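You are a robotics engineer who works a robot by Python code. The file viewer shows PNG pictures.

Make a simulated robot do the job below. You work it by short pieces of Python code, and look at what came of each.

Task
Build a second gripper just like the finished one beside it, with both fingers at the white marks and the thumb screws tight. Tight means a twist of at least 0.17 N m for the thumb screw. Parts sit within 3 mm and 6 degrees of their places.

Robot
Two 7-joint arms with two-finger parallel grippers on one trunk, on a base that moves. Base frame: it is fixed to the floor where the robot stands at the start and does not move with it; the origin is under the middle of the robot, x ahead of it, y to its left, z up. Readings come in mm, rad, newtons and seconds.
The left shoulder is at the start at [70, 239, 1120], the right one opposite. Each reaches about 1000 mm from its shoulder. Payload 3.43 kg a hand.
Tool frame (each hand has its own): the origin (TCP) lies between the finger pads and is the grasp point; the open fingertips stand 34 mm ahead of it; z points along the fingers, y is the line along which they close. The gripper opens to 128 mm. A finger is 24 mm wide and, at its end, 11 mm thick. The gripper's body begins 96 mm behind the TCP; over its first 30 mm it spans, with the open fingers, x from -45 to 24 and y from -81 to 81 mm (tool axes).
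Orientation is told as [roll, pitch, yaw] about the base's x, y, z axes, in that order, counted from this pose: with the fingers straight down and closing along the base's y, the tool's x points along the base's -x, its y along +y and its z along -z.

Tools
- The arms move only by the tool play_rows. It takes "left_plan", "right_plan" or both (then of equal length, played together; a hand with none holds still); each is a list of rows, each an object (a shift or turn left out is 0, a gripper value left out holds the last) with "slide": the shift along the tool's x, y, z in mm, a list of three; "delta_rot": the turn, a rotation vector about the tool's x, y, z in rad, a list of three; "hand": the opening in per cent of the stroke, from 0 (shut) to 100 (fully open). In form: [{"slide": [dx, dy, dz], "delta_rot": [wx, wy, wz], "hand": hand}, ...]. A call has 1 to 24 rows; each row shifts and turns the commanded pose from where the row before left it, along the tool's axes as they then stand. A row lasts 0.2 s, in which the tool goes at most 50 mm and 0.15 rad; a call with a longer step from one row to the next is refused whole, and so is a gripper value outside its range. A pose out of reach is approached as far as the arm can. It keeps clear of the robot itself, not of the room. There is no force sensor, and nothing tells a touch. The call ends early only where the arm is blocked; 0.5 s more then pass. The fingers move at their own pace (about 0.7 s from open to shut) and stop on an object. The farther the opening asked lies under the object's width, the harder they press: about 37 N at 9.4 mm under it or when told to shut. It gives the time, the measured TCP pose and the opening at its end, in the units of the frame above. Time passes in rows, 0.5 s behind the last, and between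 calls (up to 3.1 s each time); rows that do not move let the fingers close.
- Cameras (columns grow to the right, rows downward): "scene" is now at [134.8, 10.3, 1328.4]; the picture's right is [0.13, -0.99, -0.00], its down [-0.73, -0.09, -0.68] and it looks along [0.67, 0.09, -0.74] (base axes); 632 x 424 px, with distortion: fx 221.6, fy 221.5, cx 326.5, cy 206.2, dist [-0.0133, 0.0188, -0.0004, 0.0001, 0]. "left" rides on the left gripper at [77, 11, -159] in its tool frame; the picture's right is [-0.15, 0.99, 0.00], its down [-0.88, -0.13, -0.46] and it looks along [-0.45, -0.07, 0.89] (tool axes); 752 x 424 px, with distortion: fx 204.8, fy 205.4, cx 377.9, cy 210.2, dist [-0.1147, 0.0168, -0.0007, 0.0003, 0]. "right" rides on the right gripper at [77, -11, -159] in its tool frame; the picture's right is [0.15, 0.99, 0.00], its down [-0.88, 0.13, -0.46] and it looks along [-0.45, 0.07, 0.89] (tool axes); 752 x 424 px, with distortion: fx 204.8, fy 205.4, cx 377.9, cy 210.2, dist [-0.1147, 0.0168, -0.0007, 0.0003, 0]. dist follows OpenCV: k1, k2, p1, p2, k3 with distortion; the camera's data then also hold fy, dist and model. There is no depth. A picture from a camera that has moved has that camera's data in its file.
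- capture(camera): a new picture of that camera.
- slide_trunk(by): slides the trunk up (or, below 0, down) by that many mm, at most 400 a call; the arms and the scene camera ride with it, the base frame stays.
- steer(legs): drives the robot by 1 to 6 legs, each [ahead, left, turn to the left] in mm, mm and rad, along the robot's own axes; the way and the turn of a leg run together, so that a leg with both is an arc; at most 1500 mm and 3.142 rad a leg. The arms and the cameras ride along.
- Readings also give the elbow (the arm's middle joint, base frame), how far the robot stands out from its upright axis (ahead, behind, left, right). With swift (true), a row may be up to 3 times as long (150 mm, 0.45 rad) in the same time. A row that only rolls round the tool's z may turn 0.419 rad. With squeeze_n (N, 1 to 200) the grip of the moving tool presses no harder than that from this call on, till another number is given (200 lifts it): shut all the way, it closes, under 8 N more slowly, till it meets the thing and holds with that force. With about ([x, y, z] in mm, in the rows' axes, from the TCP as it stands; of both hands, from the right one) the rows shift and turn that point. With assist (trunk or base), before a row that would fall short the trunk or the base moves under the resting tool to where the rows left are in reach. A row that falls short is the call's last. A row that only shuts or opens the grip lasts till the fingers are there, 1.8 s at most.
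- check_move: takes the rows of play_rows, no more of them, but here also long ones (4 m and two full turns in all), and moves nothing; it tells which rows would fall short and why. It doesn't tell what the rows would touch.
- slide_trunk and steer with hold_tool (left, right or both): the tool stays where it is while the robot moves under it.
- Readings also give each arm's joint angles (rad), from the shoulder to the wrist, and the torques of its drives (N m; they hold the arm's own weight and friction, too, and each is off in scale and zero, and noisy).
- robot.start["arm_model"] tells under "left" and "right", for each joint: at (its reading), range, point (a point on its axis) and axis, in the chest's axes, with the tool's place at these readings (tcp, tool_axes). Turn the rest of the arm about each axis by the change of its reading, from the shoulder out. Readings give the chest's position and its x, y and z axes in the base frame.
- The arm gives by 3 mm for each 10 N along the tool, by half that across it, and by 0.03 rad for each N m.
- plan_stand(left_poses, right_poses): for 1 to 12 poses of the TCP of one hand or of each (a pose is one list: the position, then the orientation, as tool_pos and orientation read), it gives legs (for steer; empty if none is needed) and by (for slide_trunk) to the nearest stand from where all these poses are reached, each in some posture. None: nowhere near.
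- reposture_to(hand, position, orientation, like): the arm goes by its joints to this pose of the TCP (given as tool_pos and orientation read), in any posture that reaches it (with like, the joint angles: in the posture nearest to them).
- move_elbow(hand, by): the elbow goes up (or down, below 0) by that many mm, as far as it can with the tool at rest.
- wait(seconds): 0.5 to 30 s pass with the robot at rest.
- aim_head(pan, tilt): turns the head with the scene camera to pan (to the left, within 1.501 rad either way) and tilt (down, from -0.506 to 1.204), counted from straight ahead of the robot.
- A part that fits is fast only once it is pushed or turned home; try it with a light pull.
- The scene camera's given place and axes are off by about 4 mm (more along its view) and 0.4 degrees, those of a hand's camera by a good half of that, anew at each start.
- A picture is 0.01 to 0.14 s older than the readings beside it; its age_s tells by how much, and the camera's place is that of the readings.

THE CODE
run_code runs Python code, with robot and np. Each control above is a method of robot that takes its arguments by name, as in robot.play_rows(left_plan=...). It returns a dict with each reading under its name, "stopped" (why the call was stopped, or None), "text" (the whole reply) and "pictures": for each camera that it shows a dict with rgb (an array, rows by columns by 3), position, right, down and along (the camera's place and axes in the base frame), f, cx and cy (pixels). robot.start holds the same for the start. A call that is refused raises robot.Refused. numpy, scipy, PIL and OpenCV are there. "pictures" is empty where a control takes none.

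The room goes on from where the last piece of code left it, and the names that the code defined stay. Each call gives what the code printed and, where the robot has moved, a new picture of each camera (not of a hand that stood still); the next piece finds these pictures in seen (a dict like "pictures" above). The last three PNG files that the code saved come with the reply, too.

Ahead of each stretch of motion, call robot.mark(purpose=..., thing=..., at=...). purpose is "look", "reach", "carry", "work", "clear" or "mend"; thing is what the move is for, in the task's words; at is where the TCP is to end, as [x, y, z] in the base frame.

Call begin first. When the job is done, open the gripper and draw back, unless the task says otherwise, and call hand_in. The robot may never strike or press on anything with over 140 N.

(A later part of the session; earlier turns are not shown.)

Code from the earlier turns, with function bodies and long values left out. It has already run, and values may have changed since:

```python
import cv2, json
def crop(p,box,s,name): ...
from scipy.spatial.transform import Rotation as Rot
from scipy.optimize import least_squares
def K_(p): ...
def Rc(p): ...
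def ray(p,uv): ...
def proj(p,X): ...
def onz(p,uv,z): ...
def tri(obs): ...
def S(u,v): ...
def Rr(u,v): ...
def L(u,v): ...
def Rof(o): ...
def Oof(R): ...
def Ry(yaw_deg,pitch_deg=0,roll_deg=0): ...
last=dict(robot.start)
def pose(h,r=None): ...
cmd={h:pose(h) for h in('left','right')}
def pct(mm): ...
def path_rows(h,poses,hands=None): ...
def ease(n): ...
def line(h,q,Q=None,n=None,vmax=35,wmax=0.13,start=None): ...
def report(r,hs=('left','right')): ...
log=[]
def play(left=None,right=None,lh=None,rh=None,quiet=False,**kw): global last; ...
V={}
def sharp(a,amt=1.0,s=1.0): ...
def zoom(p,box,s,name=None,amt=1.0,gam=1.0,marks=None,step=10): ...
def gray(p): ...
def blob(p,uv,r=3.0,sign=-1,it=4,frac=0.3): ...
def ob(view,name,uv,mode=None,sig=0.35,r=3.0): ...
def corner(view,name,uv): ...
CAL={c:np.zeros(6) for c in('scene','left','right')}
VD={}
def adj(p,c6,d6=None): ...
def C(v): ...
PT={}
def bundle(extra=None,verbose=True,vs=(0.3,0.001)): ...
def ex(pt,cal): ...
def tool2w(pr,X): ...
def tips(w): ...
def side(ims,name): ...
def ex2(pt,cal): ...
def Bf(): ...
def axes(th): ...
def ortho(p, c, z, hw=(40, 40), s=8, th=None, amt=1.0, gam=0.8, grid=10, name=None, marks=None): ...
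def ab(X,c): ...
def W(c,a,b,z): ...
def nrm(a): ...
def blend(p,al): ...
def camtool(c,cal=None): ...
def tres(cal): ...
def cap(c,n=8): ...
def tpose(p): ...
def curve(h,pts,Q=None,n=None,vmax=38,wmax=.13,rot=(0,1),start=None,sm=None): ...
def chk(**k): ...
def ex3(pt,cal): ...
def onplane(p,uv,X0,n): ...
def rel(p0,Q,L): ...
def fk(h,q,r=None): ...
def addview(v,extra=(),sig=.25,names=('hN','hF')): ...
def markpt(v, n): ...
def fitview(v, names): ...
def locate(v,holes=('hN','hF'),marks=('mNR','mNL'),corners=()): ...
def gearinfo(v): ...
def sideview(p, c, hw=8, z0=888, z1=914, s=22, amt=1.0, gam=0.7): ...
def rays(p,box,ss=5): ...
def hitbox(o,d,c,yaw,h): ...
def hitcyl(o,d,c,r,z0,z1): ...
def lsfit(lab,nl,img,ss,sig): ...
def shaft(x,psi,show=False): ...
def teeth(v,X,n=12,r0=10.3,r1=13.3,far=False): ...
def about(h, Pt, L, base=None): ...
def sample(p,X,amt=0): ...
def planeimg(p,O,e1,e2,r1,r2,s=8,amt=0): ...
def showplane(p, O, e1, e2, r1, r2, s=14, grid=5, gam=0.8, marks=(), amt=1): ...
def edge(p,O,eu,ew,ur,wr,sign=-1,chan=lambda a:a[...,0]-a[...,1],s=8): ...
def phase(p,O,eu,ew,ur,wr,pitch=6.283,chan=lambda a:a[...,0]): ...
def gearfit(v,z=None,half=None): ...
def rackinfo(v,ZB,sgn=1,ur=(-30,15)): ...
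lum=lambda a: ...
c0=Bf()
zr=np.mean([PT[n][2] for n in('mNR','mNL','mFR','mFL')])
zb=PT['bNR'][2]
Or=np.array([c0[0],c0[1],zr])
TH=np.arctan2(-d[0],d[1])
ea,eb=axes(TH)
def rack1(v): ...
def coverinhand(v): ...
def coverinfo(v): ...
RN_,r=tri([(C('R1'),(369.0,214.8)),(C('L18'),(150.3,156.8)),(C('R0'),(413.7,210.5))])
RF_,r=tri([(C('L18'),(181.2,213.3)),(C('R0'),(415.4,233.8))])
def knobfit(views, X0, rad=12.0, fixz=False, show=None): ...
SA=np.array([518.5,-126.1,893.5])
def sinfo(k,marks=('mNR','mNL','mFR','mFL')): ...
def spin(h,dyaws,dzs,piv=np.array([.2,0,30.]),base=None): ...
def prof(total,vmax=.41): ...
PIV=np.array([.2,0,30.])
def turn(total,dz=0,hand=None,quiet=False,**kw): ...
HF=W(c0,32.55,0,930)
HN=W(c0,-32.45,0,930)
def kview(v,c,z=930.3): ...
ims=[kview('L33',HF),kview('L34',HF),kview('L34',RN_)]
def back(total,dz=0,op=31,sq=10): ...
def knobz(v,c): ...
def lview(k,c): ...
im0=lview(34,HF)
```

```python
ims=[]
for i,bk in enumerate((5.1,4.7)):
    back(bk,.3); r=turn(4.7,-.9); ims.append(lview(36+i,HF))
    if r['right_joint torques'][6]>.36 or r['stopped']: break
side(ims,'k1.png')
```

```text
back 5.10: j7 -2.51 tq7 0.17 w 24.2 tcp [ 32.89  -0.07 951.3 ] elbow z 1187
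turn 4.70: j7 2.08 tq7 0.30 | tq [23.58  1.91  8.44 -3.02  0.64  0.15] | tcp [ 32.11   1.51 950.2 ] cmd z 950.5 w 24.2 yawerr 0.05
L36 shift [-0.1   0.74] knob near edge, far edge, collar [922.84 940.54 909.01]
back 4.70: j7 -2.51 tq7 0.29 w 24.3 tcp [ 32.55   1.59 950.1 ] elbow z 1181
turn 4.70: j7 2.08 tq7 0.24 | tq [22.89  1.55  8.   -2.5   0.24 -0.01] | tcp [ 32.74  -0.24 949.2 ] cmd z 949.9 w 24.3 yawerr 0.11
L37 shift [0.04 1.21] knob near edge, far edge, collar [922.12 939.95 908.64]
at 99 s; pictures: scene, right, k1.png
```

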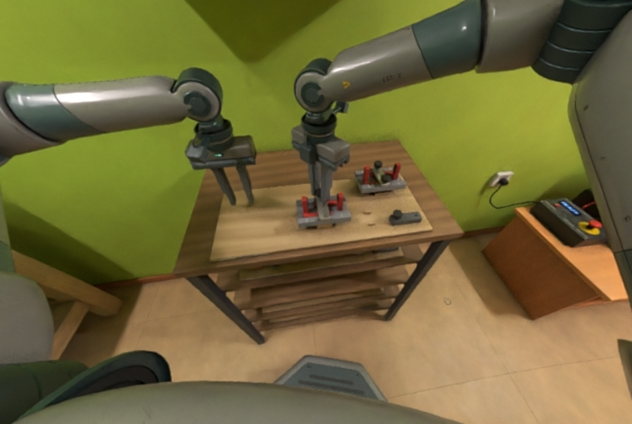

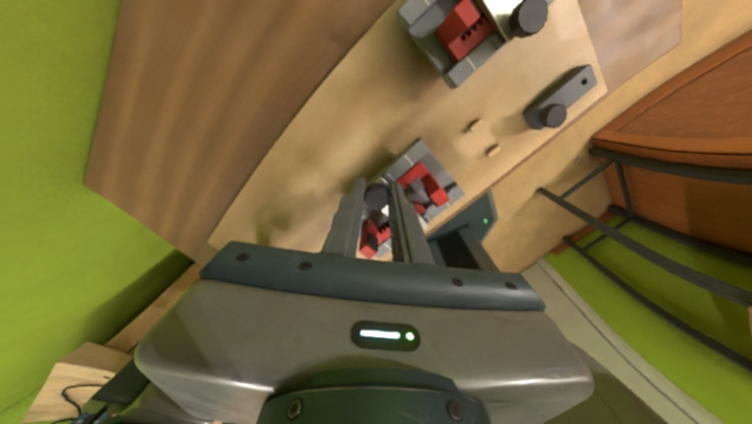

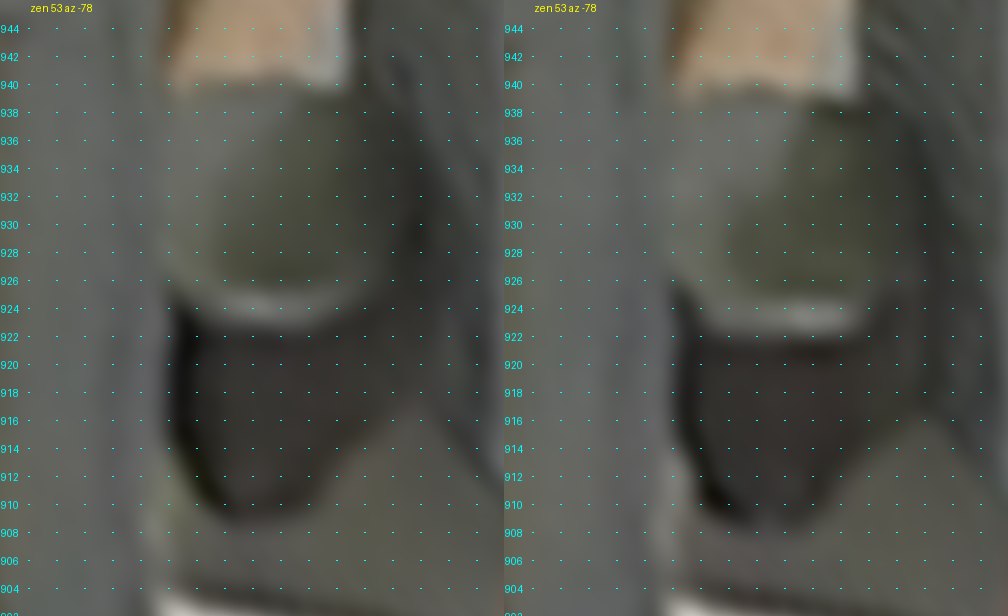

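```python
back(4.7,.3); r=turn(4.7,-.7); im=lview(38,HF); side([im],'k1.png')
print([x['right_joint torques'][6] for x in log])
```

```text
back 4.70: j7 -2.52 tq7 0.15 w 24.3 tcp [ 32.91  -0.71 949.4 ] elbow z 1181
turn 4.70: j7 2.09 tq7 0.30 | tq [23.43  0.38  7.94 -2.32  0.76  0.21] | tcp [ 33.18  -1.2  949.1 ] cmd z 949.5 w 24.3 yawerr -0.17
L38 shift [-0.11  1.06] knob near edge, far edge, collar [921.87 939.62 908.57]
[0.21, 0.33, 0.22, 0.18, 0.28, 0.25, 0.19, 0.08, 0.2, 0.18, 0.23, 0.22, 0.19, 0.22, 0.18, 0.18, 0.19, 0.21, 0.24, 0.24, 0.25, 0.21, 0.23, 0.24, 0.21, 0.24, 0.3, 0.18, 0.17, 0.26, 0.2, 0.26, 0.12, 0.17, 0.21, 0.23, 0.17, 0.26, 0.17, 0.3, 0.29, 0.24, 0.15, 0.3]
at 107 s; pictures: scene, k1.png
```

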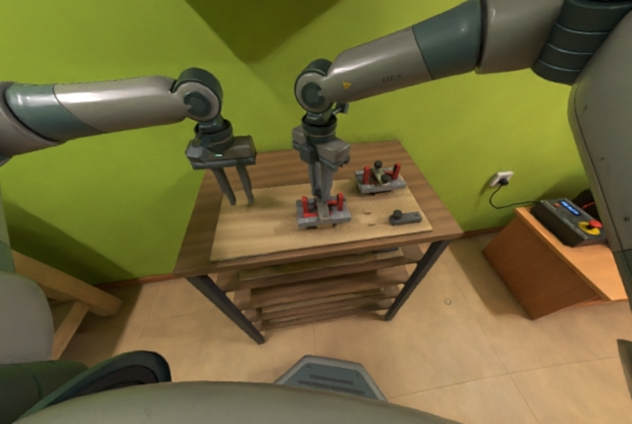

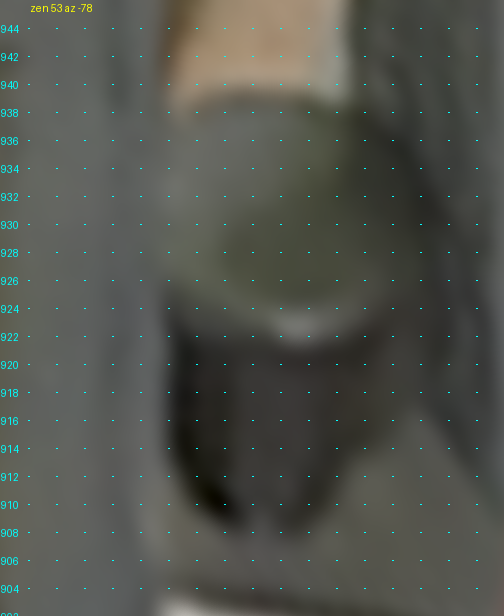

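```python
def nudge(a,sq,pre=False):
    p,Q=cmd['right']; n=max(1,int(np.ceil(a/.15))); ys=a*np.arange(1,n+1)/n
    ps=([(p,Q)] if pre else [])+spin('right',-ys,0*ys,PIV)
    r=play(right=ps,rh=0,quiet=True,squeeze_n=sq); tq=r['right_joint torques']
    print('nudge %.2f sq %d: j7 %.2f tq7 %.2f w %.1f yawerr %.2f'%(a,sq,r['right_joint angles'][6],tq[6],r['right_grip_width'],np.degrees(Rot.from_matrix(pose('right')[1]@cmd['right'][1].T).as_rotvec()[2])),np.array(tq[:6])); return tq[6]
t1=nudge(.2,24,True)
if t1<.48: t2=nudge(.2,24)
```

```text
nudge 0.20 sq 24: j7 2.28 tq7 0.20 w 23.7 yawerr -0.17 [23.23  0.9   7.55 -2.22  0.8   0.17]
nudge 0.20 sq 24: j7 2.47 tq7 0.26 w 23.7 yawerr -0.29 [23.1   0.34  8.42 -2.63  0.79 -0.25]
at 109 s; pictures: scene, right
```

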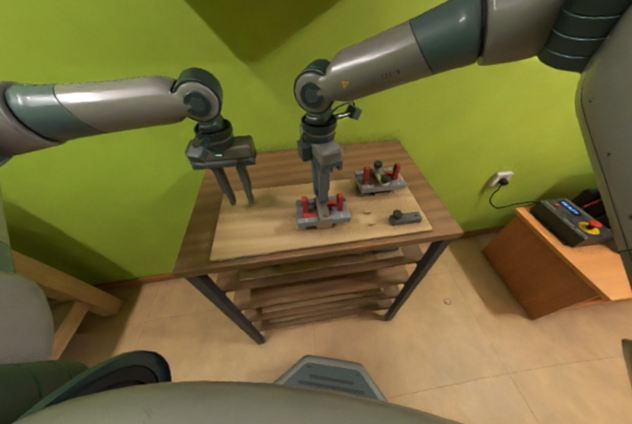

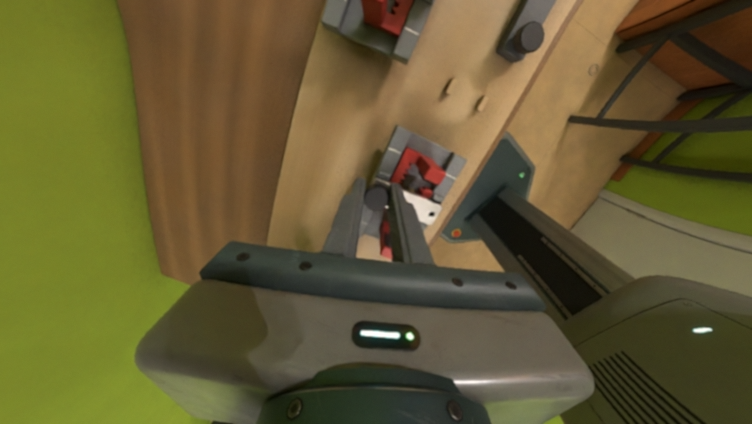

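```python
back(5.1,.5); r=turn(4.7,-.6); im=lview(39,HF); side([im],'k1.png')
```

```text
back 5.10: j7 -2.52 tq7 0.25 w 24.2 tcp [ 32.89  -0.8  949.2 ] elbow z 1186
turn 4.70: j7 2.09 tq7 0.13 | tq [24.51  3.09  8.6  -3.02 -0.19  0.48] | tcp [ 32.46  -0.47 949.1 ] cmd z 949.4 w 24.0 yawerr 0.06
L39 shift [0.57 2.07] knob near edge, far edge, collar [921.84 939.33 908.63]
at 117 s; pictures: scene, right, k1.png
```

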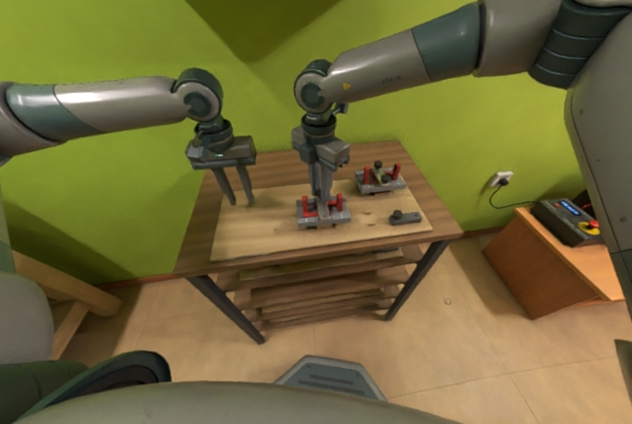

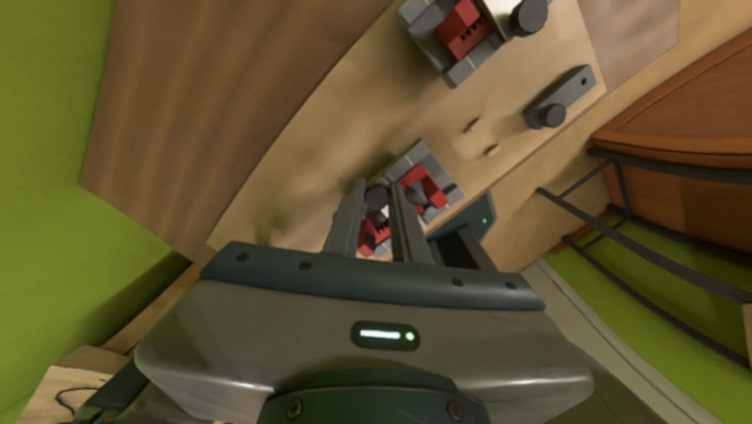

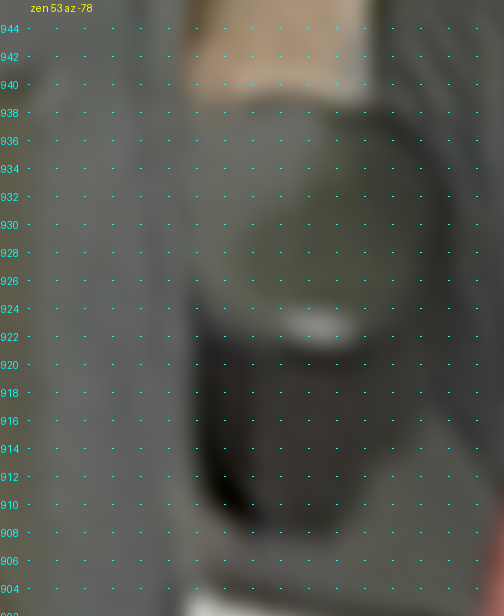

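```python
V['R39']=cap('right',10); V['S39']=cap('scene',12)
def ecc(a,b,box,mode=cv2.MOTION_TRANSLATION):
    x0,y0,x1,y1=box; Wm=np.eye(2,3,dtype=np.float32); f=lambda v:(lambda g:g-cv2.GaussianBlur(g,(0,0),3))(gray(V[v]))[y0:y1,x0:x1].copy()
    try: cv2.findTransformECC(f(a),f(b),Wm,mode,(3,100,1e-5),None,1)
    except Exception as e: return np.array([np.nan]*2)
    return Wm[:,2]
for v in('L30','L31','L33','L34','L35','L36','L37','L38','L39'):
    print(v,'NL',ecc('L29',v,(182,106,232,140)),'FL',ecc('L29',v,(212,168,255,198)),'NR',ecc('L29',v,(106,130,140,158)),'board corner',ecc('L29',v,(420,12,450,40)),'holder',ecc('L29',v,(50,138,98,168)),V[v]['raw'][0])
side([zoom(V['L29'],(90,100,260,230),4,gam=.8),zoom(V['L39'],(90,100,260,230),4,gam=.8)],'k1.png')
side([zoom(V['S30'],(285,180,365,240),9,gam=.8),zoom(V['S39'],(285,180,365,240),9,gam=.8)],'k2.png')
zoom(V['R39'],(340,125,480,265),7,'k3.png',gam=.7,marks=proj(C('R39'),[PT[n] for n in('mNR','mFR','mNL','mFL')]))
```

```text
L30 NL [-0.59  0.17] FL [-0.62 -0.13] NR [-0.28 -0.23] board corner [-0.16 -0.16] holder [-0.82 -0.03] [ 424.2  269.7 1096.6]
L31 NL [-0.64  0.11] FL [-0.79 -0.18] NR [-1.2  -0.08] board corner [-0.15 -0.21] holder [-1.04 -0.09] [ 424.3  269.7 1096.6]
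L33 NL [-0.86  0.43] FL [-0.24 -0.04] NR [-0.17  0.65] board corner [-0.37  0.12] holder [-1.03  0.05] [ 424.   269.8 1096.6]
L34 NL [-0.92  0.31] FL [-0.32  0.02] NR [-0.14  0.26] board corner [-0.95 -0.08] holder [-1.32 -0.06] [ 424.2  269.9 1096.5]
L35 NL [-0.68  0.85] FL [-0.74  0.57] NR [-0.35  0.02] board corner [-0.48 -0.25] holder [-1.41 -0.16] [ 424.2  269.7 1096.4]
L36 NL [-0.61  0.62] FL [-0.41  0.25] NR [-0.32  0.06] board corner [-0.25 -0.2 ] holder [-1.44 -0.19] [ 424.4  269.7 1096.3]
L37 NL [-0.47  1.16] FL [-0.61  0.46] NR [-0.25  0.3 ] board corner [-0.33 -0.06] holder [-1.19  0.1 ] [ 424.   269.8 1096.3]
L38 NL [-0.57  0.96] FL [-0.82  0.45] NR [-1.09  0.05] board corner [-0.24 -0.18] holder [-1.46 -0.01] [ 424.2  269.7 1096.2]
L39 NL [0.57 1.74] FL [-0.57  1.01] NR [ 0.23 -1.21] board corner [-0.3  -0.08] holder [-1.15  0.06] [ 424.1  269.7 1096.4]
at 117 s; pictures: k1.png, k2.png, k3.png
```

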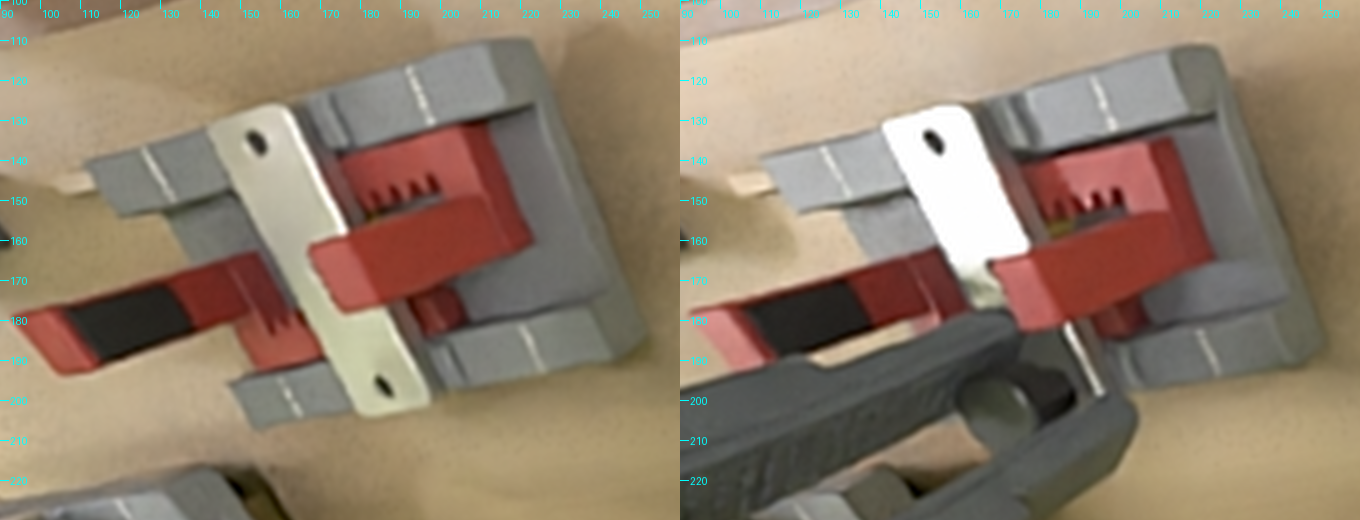

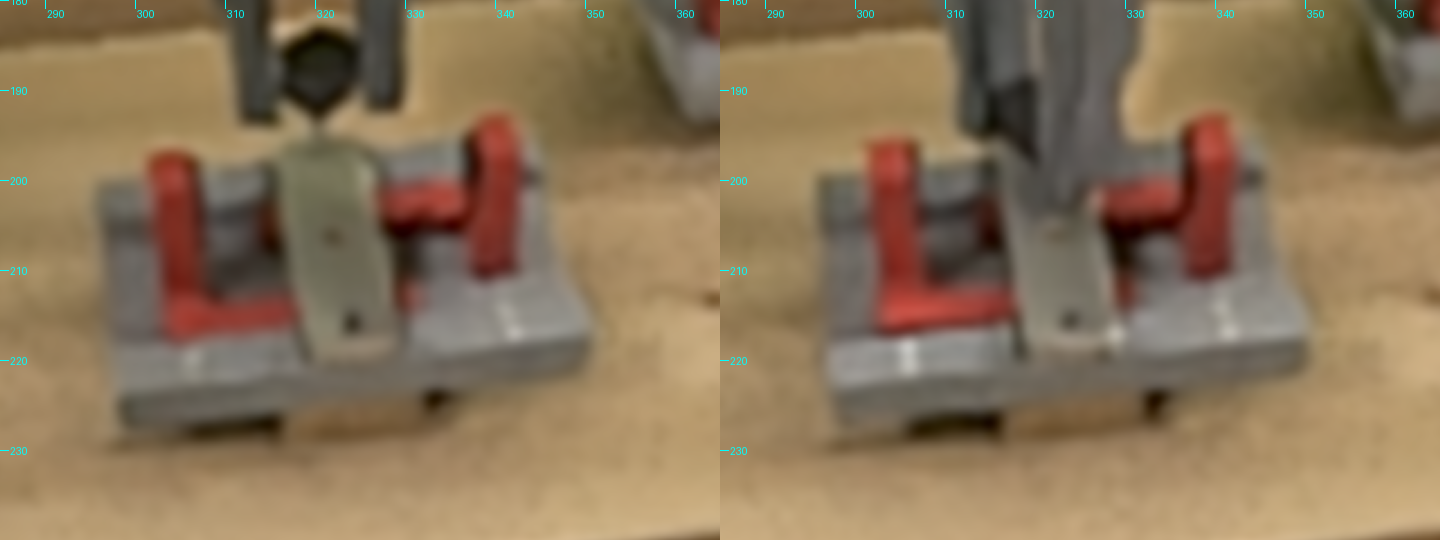

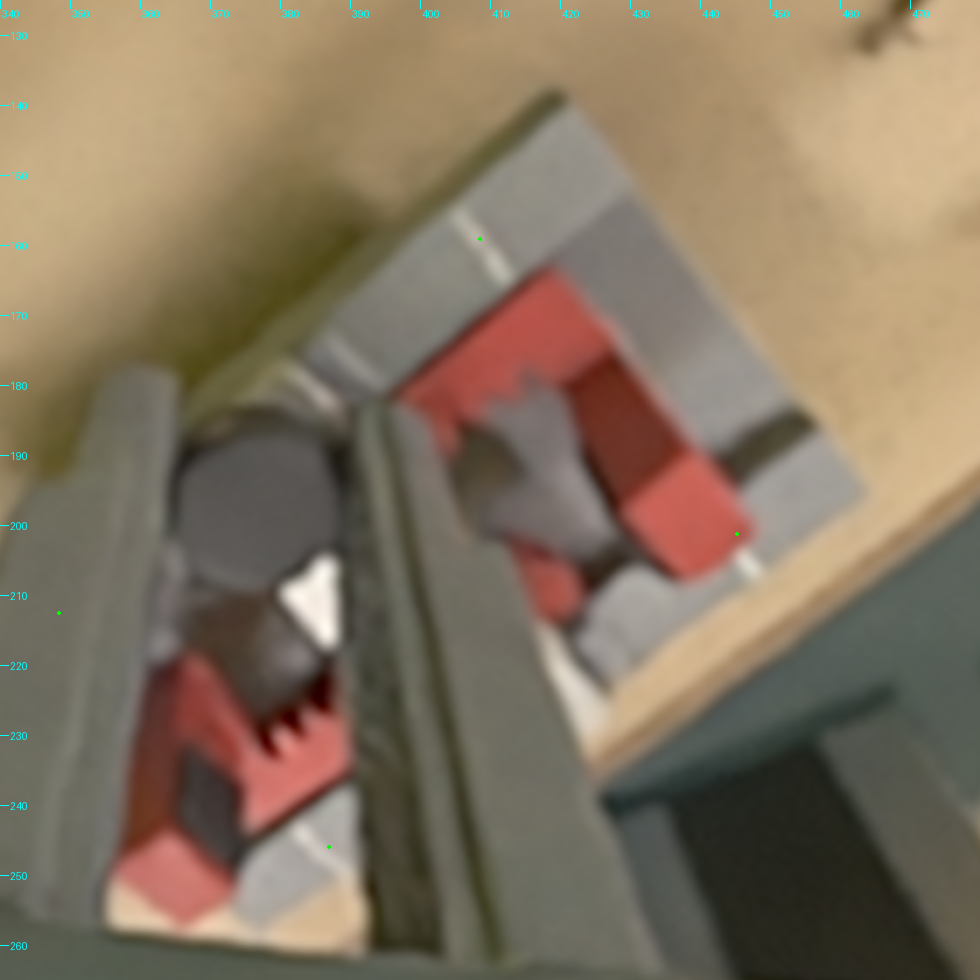

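```python
t1=nudge(.08,24,True)
if t1<.48: t2=nudge(.1,24)
V['L40']=cap('left',10)
def hshift(v): print(v,'NL',ecc('L29',v,(182,106,232,140)),'FL',ecc('L29',v,(212,168,255,198)),'NR',ecc('L29',v,(106,130,140,158)),'board corner',ecc('L29',v,(420,12,450,40)),'holder',ecc('L29',v,(50,138,98,168)))
hshift('L40')
```

```text
nudge 0.08 sq 24: j7 2.16 tq7 0.27 w 23.8 yawerr 0.57 [24.43  1.29  8.99 -3.84  0.24  0.27]
nudge 0.10 sq 24: j7 2.25 tq7 0.39 w 23.8 yawerr 0.40 [24.75  2.29  9.18 -3.35  0.69  0.63]
L40 NL [0.16 1.52] FL [-1.26  0.89] NR [-0.74 -1.38] board corner [-0.31 -0.16] holder [-1.63 -0.19]
at 119 s; pictures: scene, right
```

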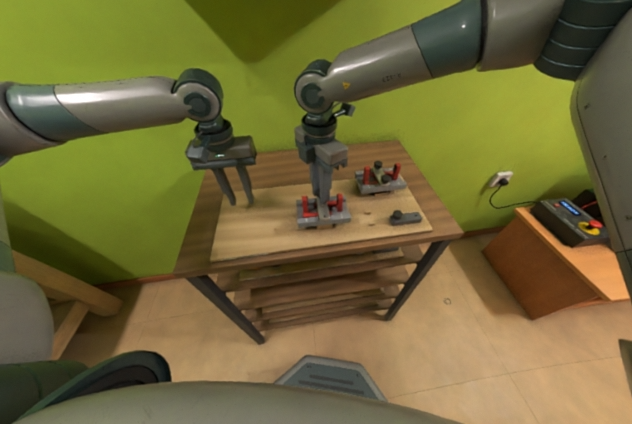

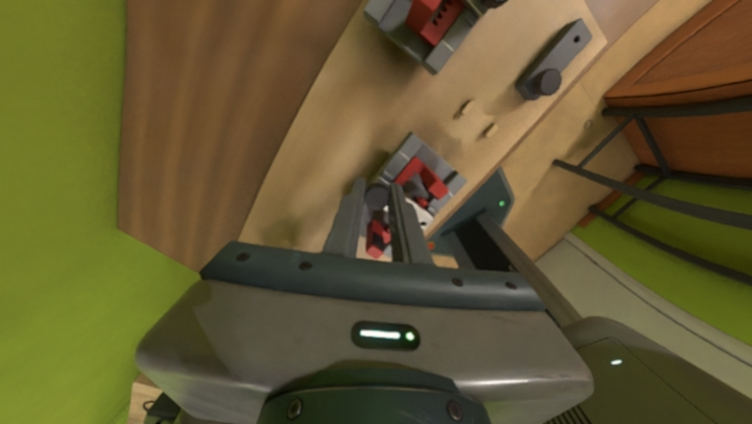

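```python
for i in range(3):
    t=nudge(.1,24)
    if t>=.5: break
V['L41']=cap('left',10); hshift('L41')
```

```text
nudge 0.10 sq 24: j7 2.34 tq7 0.40 w 23.8 yawerr 0.51 [24.12  3.81  7.34 -3.62  0.13  0.88]
nudge 0.10 sq 24: j7 2.44 tq7 0.42 w 23.4 yawerr 0.51 [23.6   2.28  6.96 -3.73  0.2   0.48]
nudge 0.10 sq 24: j7 2.53 tq7 0.34 w 23.7 yawerr 0.28 [23.27  1.93  6.92 -3.93 -0.05  0.08]
L41 NL [0.42 1.94] FL [-0.68  1.26] NR [-0.14 -1.01] board corner [-0.49  0.06] holder [-1.04  0.14]
at 121 s; pictures: scene, right
```

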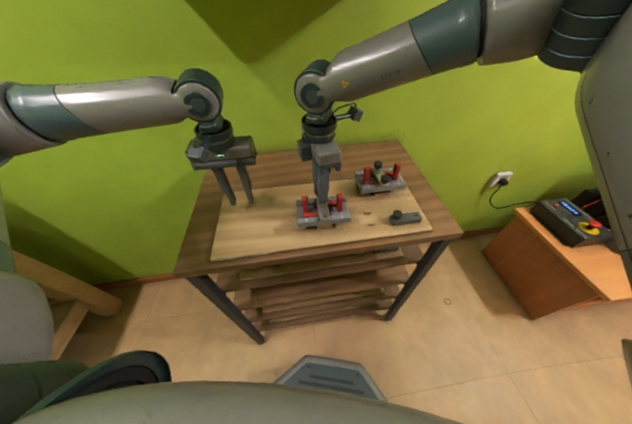

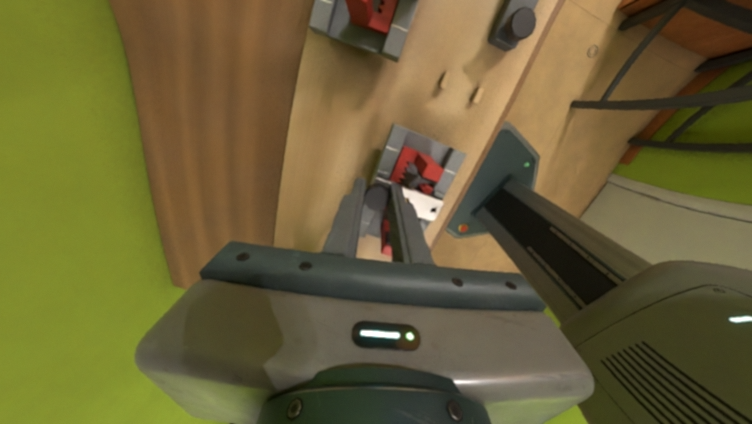

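```python
t=nudge(.08,200,True); t=nudge(.08,200)
if t<.5: t=nudge(.08,200)
V['L42']=cap('left',10); hshift('L42'); print(last['right_elbow'])
```

```text
nudge 0.08 sq 200: j7 2.60 tq7 0.35 w 23.2 yawerr 0.69 [23.6   2.42  7.7  -4.34  0.15  0.5 ]
nudge 0.08 sq 200: j7 2.68 tq7 0.39 w 23.2 yawerr 0.46 [24.93  2.13  7.82 -4.91  0.33  0.29]
nudge 0.08 sq 200: j7 2.75 tq7 0.43 w 23.2 yawerr 0.40 [24.08  3.39  8.01 -4.62 -0.19  0.04]
L42 NL [0.45 1.79] FL [-0.57  1.3 ] NR [ 0.01 -1.19] board corner [-0.48 -0.12] holder [-1.31  0.02]
[451.1, -227.8, 1315.7]
at 123 s; pictures: scene, right
```

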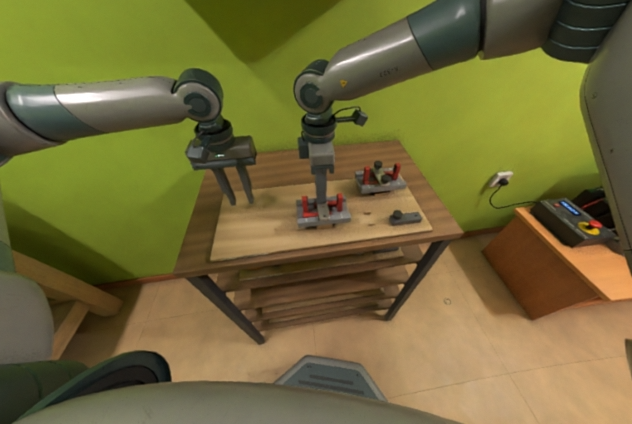

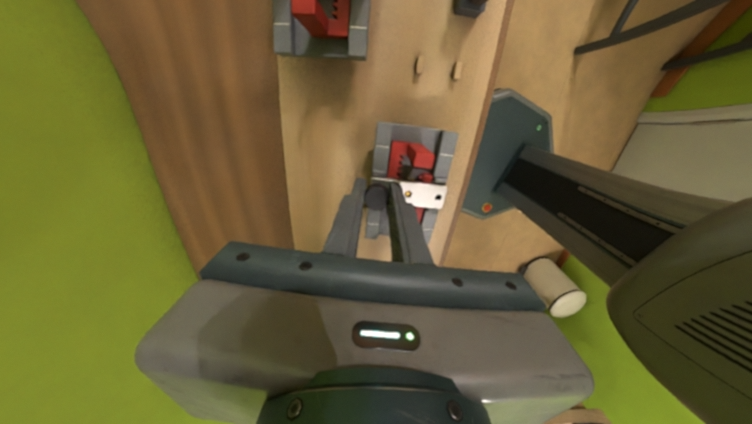

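```python
back(3.6,0,sq=200)
hist=[]
for i in range(4):
    t=nudge(.2,200); hist.append(t)
    if t>=.52: break
V['L43']=cap('left',10); hshift('L43'); side([lview(43,HF)],'k1.png')
```

```text
back 3.60: j7 -0.71 tq7 0.15 w 0.3 tcp [ 31.27   0.09 948.9 ] elbow z 1204
nudge 0.20 sq 200: j7 -0.52 tq7 0.19 w 0.3 yawerr 0.35 [26.03  0.72  9.85 -3.45 -0.48  0.48]
nudge 0.20 sq 200: j7 -0.32 tq7 0.27 w 0.3 yawerr 0.18 [25.44  0.34 10.15 -1.49  0.26  0.26]
nudge 0.20 sq 200: j7 -0.12 tq7 0.28 w 0.3 yawerr 0.30 [24.4   0.78  9.72 -2.23  0.08  0.25]
nudge 0.20 sq 200: j7 0.07 tq7 0.32 w 0.3 yawerr 0.29 [25.76  0.89  9.18 -1.4   0.21  0.46]
L43 NL [nan nan] FL [nan nan] NR [nan nan] board corner [-1.04 -0.11] holder [nan nan]
code66:11: RuntimeWarning: invalid value encountered in scalar divide
  m=(z>904.5)&(z<913); w=np.clip(-g*m-.4*(-g*m).max(),0,None); z3=(w*z).sum()/w.sum()
L43 shift [-15.82 -11.25] knob near edge, far edge, collar [919.37 932.77    nan]
at 130 s; pictures: scene, right, k1.png
```

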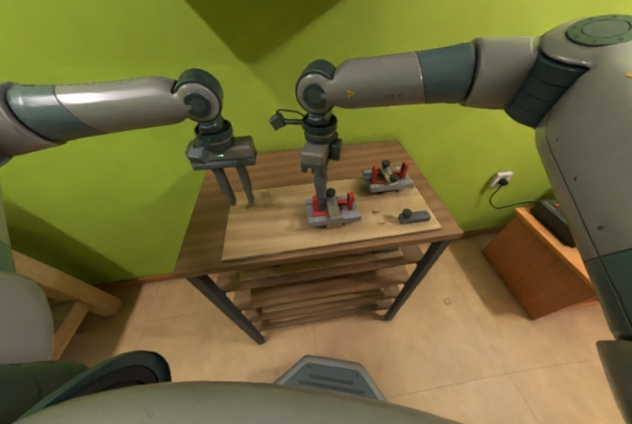

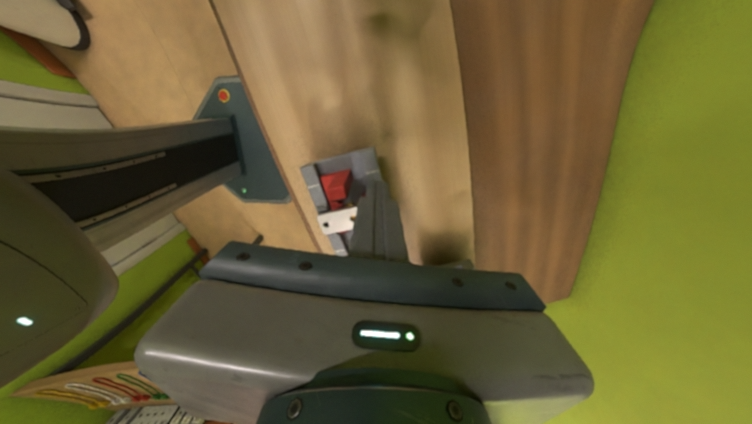

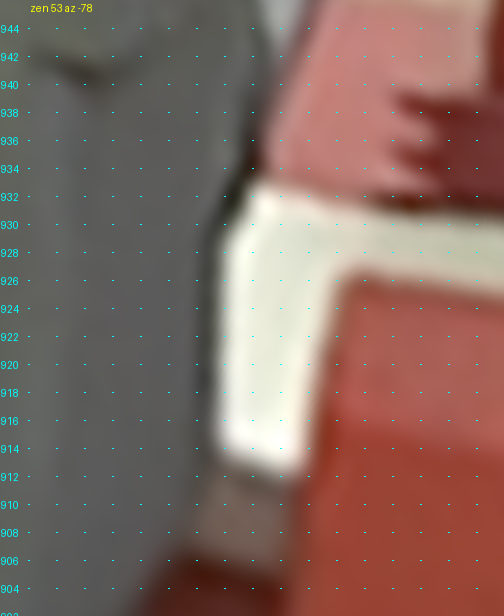

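```python
V['R43']=cap('right',12); V['S43']=cap('scene',16); V['L43']=cap('left',12)
side([zoom(V['S39'],(280,150,445,245),5,gam=.8),zoom(V['S43'],(280,150,445,245),5,gam=.8)],'k1.png')
zoom(V['L43'],(40,100,260,290),6,'k2.png',gam=.8)
zoom(V['R43'],(285,135,425,270),8,'k3.png',gam=.7)
def cs(v,uv): return cv2.cornerSubPix(gray(V[v]),np.array([[uv]],np.float32),(4,4),(-1,-1),(3,40,0.001))[0,0]
for n,uv in(('bNL',(220.5,259.5)),('bNR',(441.5,228.5)),('bFL',(232,191))):
    u0=cs('S39',proj(C('S39'),PT[n])[0]); u1=cs('S43',uv); X0=onz(C('S39'),u0,zb); X1=onz(C('S43'),u1,zb); print(n,u0,u1,X1-X0,ab(X1,X0))
for r in log[-6:]: print(r['clock'],r['stopped'],r['right_tool_pos'],r['right_grip_width'],r['right_joint torques'],r['robot x, y, heading'])
```

```text
bNL [209.95 260.31] [220.8  260.31] [  3.98 -24.56   0.  ] [ -3.17 -24.68 858.92]
bNR [432.62 229.17] [441.48 226.96] [ 11.42 -25.04   0.  ] [  3.82 -27.26 858.92]
bFL [224.63 193.05] [233.4  192.87] [  5.28 -25.27   0.  ] [ -2.13 -25.73 858.92]
123.1 None [533.4, 76.6, 949.0] 23.2 [24.08, 3.39, 8.01, -4.62, -0.19, 0.04, 0.43] [0.9, 1.8, -0.0]
126.4 None [531.7, 77.1, 948.9] 0.3 [25.63, 2.07, 8.68, -3.17, -1.19, 0.86, 0.15] [0.9, 1.7, -0.0]
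127.3 None [532.3, 74.7, 948.5] 0.3 [26.03, 0.72, 9.85, -3.45, -0.48, 0.48, 0.19] [0.9, 1.8, -0.0]
128.3 None [532.5, 76.0, 948.1] 0.3 [25.44, 0.34, 10.15, -1.49, 0.26, 0.26, 0.27] [0.9, 1.8, -0.0]
129.3 None [533.0, 76.4, 948.1] 0.3 [24.4, 0.78, 9.72, -2.23, 0.08, 0.25, 0.28] [0.9, 1.8, -0.0]
130.1 None [532.2, 76.5, 948.0] 0.3 [25.76, 0.89, 9.18, -1.4, 0.21, 0.46, 0.32] [0.9, 1.8, -0.0]
at 130 s; pictures: k1.png, k2.png, k3.png
```

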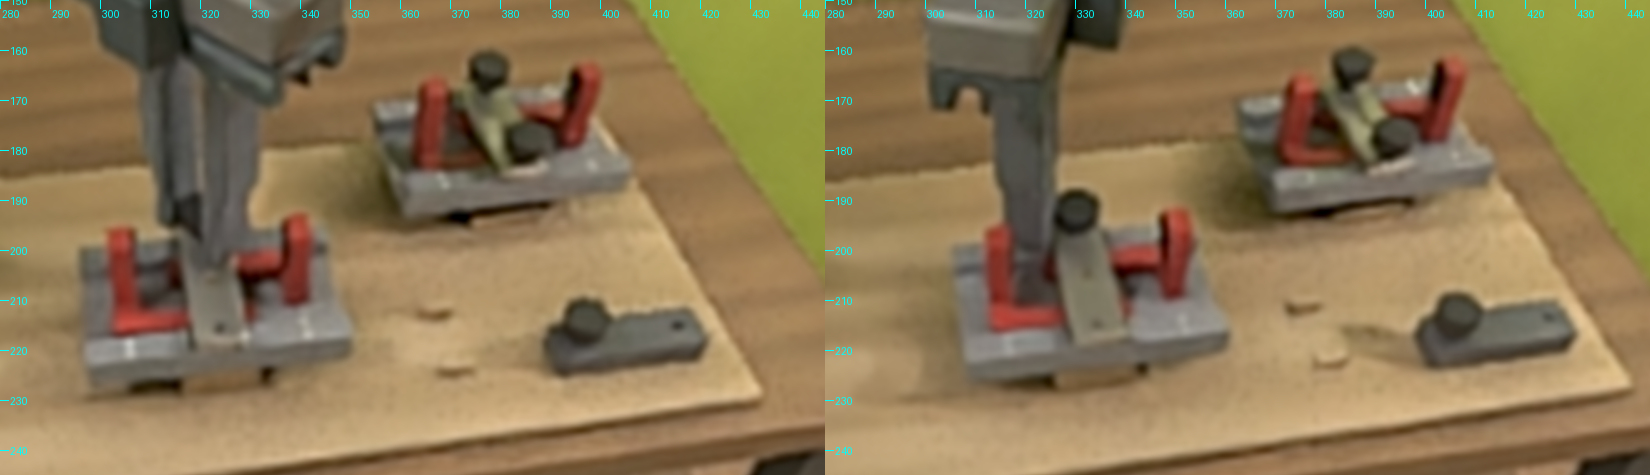

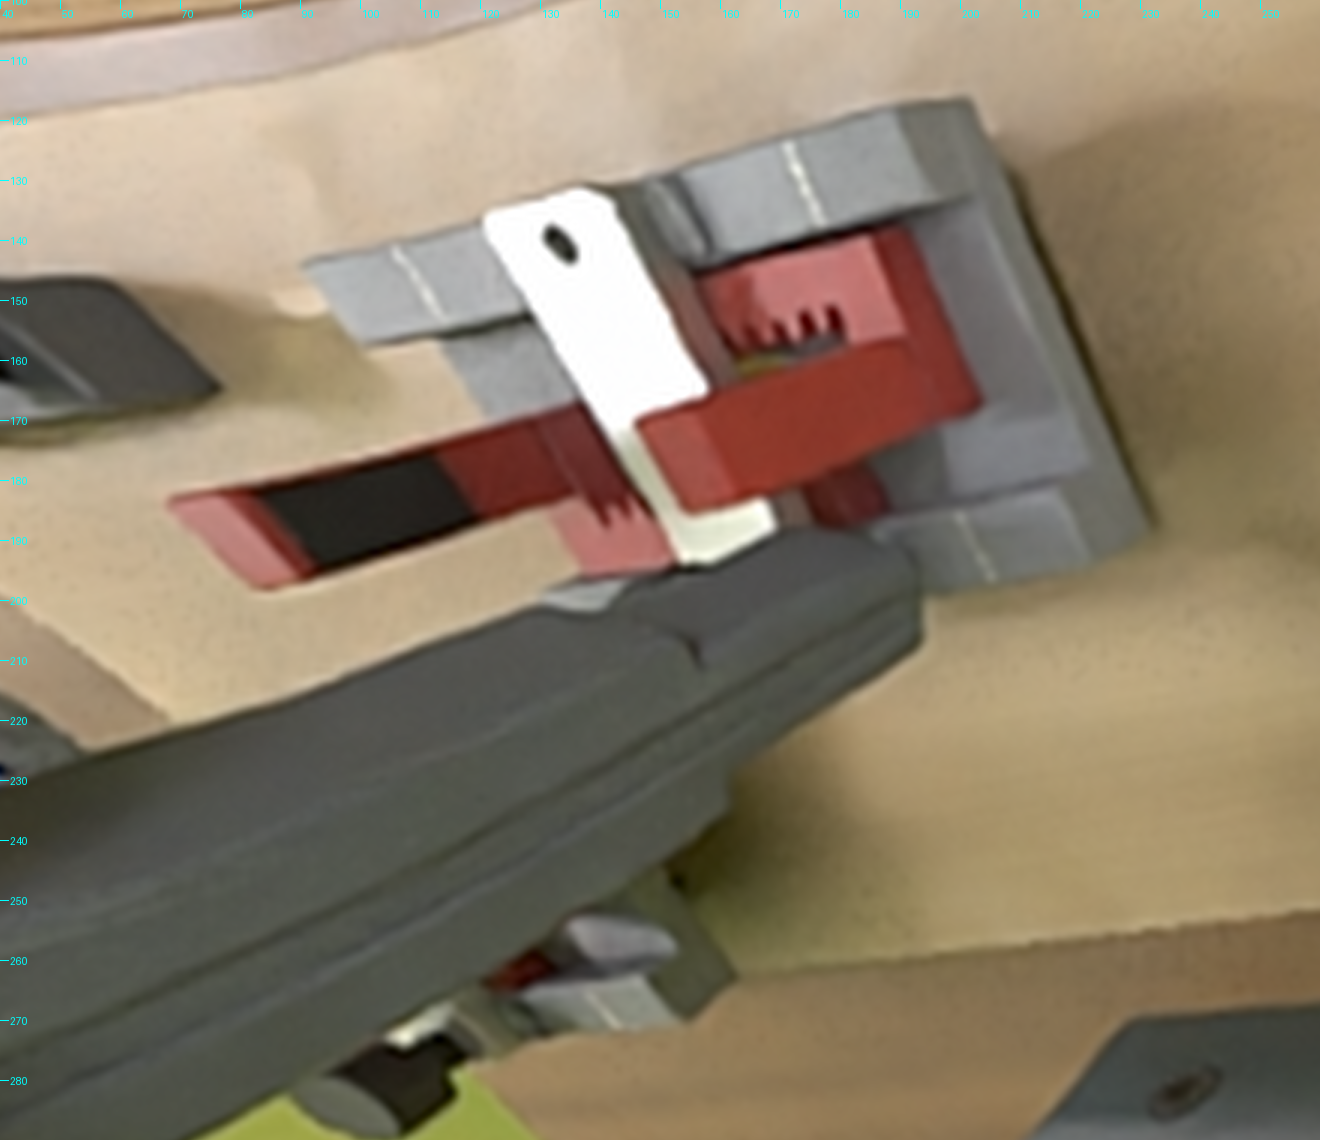

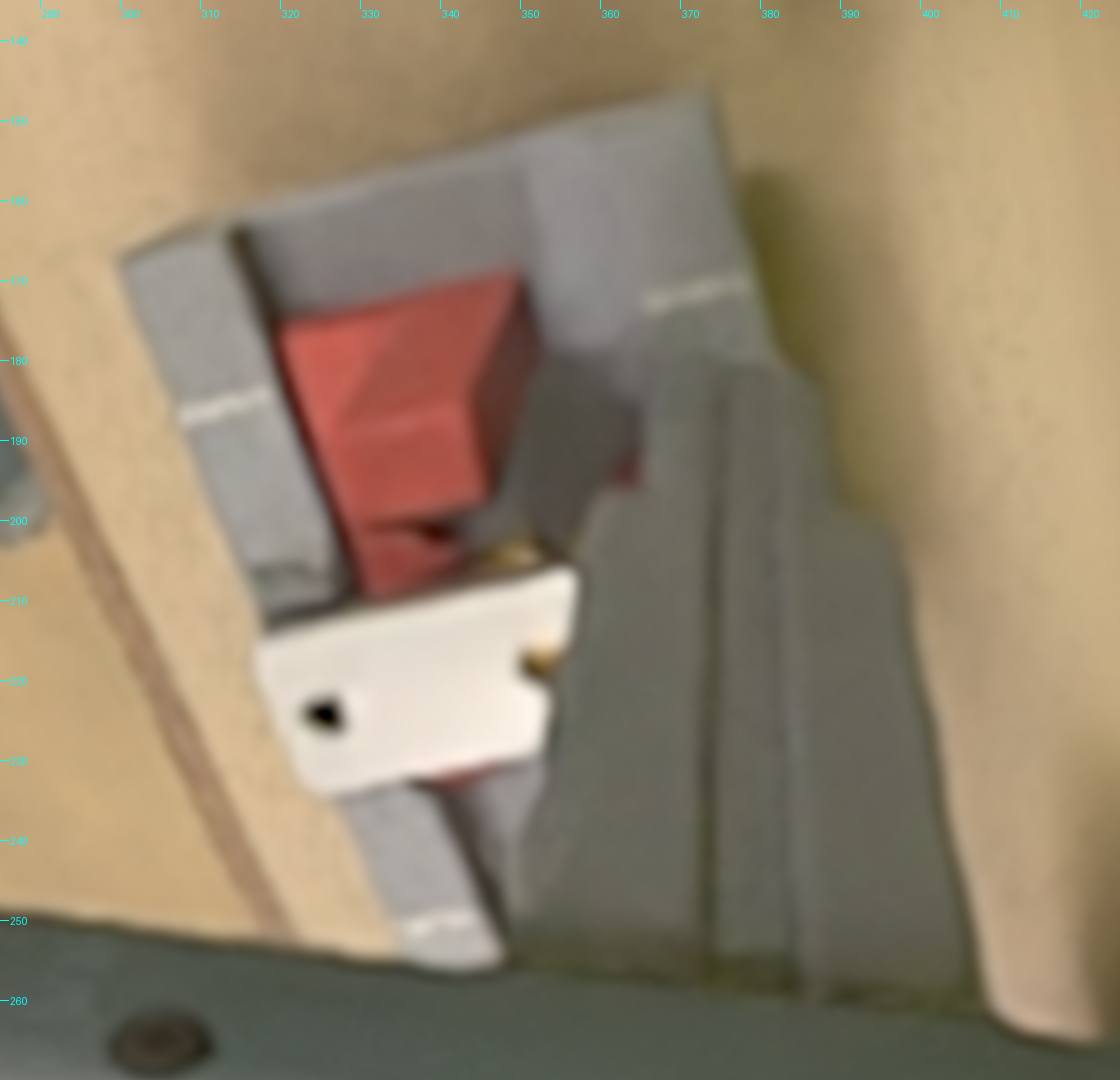

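```python
OLD=dict(PT=dict(PT),c0=c0.copy(),TH=TH,SA=SA.copy())
LOC={n:ab(PT[n],c0) for n in('mNR','mNL','mFR','mFL','hN','hF')}; LOC['kN']=np.array([-32.3,0,911.]); LOC['kM']=np.array([0.3,0.,911.])
def sethousing(x):
    global c0,TH,ea,eb,Or,HF,HN
    TH=x[2]; ea,eb=axes(TH); c0=np.array([x[0],x[1],c0[2]]); Or=np.array([x[0],x[1],zr])
    for n,l in LOC.items(): PT[n]=W(c0,*l)
    HF=W(c0,32.55,0,930); HN=W(c0,-32.45,0,930)
def fithousing(obs,quiet=False):
    # obs: (view,name,uv); the views keep a little freedom
    vs=sorted({o[0] for o in obs}); sc=np.array([1,1,1,.001,.001,.001])
    def f(x):
        a_,b_=axes(x[2]); r=[]
        for v,n,uv in obs:
            l=LOC[n]; X=np.array([x[0],x[1],l[2]])+l[0]*a_+l[1]*b_; i=vs.index(v)
            r+=list((proj(adj(V[v],CAL[V[v]['cam']],x[3+6*i:9+6*i]*sc),X)[0]-uv)/.3)
        return np.r_[r,x[3:]/np.tile([.6]*3+[1.5]*3,len(vs))]
    s=least_squares(f,np.r_[c0[:2],TH,np.zeros(6*len(vs))],loss='soft_l1',f_scale=2.)
    for i,v in enumerate(vs): VD[v]=s.x[3+6*i:9+6*i]*sc
    sethousing(s.x)
    if not quiet: print('housing',c0,np.degrees(TH),'res',np.round(s.fun[:2*len(obs)]*.3,1))
obs=[('R43','mNL',(313.3,185.7)),('R43','mFL',(372,171.5)),('R43','mNR',(339.8,250.3)),('R43','kN',blob(V['R43'],(325.6,224.2),3.5)),
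     ('L43','mNR',(109.7,147.3)),('L43','mNL',(174.2,130.6)),('L43','mFL',(203,191)),('L43','kN',blob(V['L43'],(133.4,140.6),3.5))]
fithousing(obs)
obs=[(v,n,markpt(v,n) if n[0]=='m' else uv) for v,n,uv in obs]; fithousing(obs)
print('moved',c0-OLD['c0'],np.degrees(TH-OLD['TH']))
t,R=tpose('R43'); print('tcp',ab(t,c0),np.degrees(Oof(R)),'cmd',ab(cmd['right'][0],c0))
# board: rigid shift from the scene picture
P0=[];P1=[]
for n,uv in(('bNL',(220.5,259.5)),('bNR',(441.5,228.5)),('bFL',(232,191))):
    P0.append(onz(C('S39'),cs('S39',proj(C('S39'),PT[n])[0]),zb)); P1.append(onz(C('S43'),cs('S43',uv),zb))
P0=np.array(P0)[:,:2];P1=np.array(P1)[:,:2]; U_,_,Vt=np.linalg.svd((P1-P1.mean(0)).T@(P0-P0.mean(0))); Rb=U_@Vt
def bmove(X): return np.r_[Rb@(X[:2]-P0.mean(0))+P1.mean(0),X[2]]
print('board turn',np.degrees(np.arctan2(Rb[1,0],Rb[0,0])),'housing by board',bmove(OLD['c0']),'screw A',bmove(SA))
for n in('bNL','bNR','bFL','rNR','rNL'): PT[n]=bmove(OLD['PT'][n])
SA=bmove(OLD['SA'])
showplane(C('R43'),Or,-ea,-eb,(-42,42),(-68,68),9).save('k1.png'); showplane(C('L43'),Or,-ea,-eb,(-42,42),(-68,68),9).save('k2.png')
```

```text
housing [508.4   43.3  902.82] 15.791620448673642 res [ 0.   0.1  0.2 -0.  -0.3  0.2  0.2 -0.5  0.1  0.1 -0.4 -0.4 -0.4  0.1  0.7 -0.1]
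housing [508.08  42.99 902.82] 15.501899101002016 res [-0.  -0.   0.1  0.5  1.2 -0.2 -0.5 -0.4 -0.1  0.2 -0.1 -0.3 -0.3  0.1  0.5 -0.2]
moved [  6.33 -25.12   0.  ] -1.0238875367595626
tcp [ 33.33  25.46 946.97] [ -0.03   0.12 -95.99] cmd [ 34.23  26.52 949.4 ]
board turn 0.5788336232606079 housing by board [509.5   43.48 902.82] screw A [ 528.22 -150.56  893.5 ]
at 130 s; pictures: k1.png, k2.png
```

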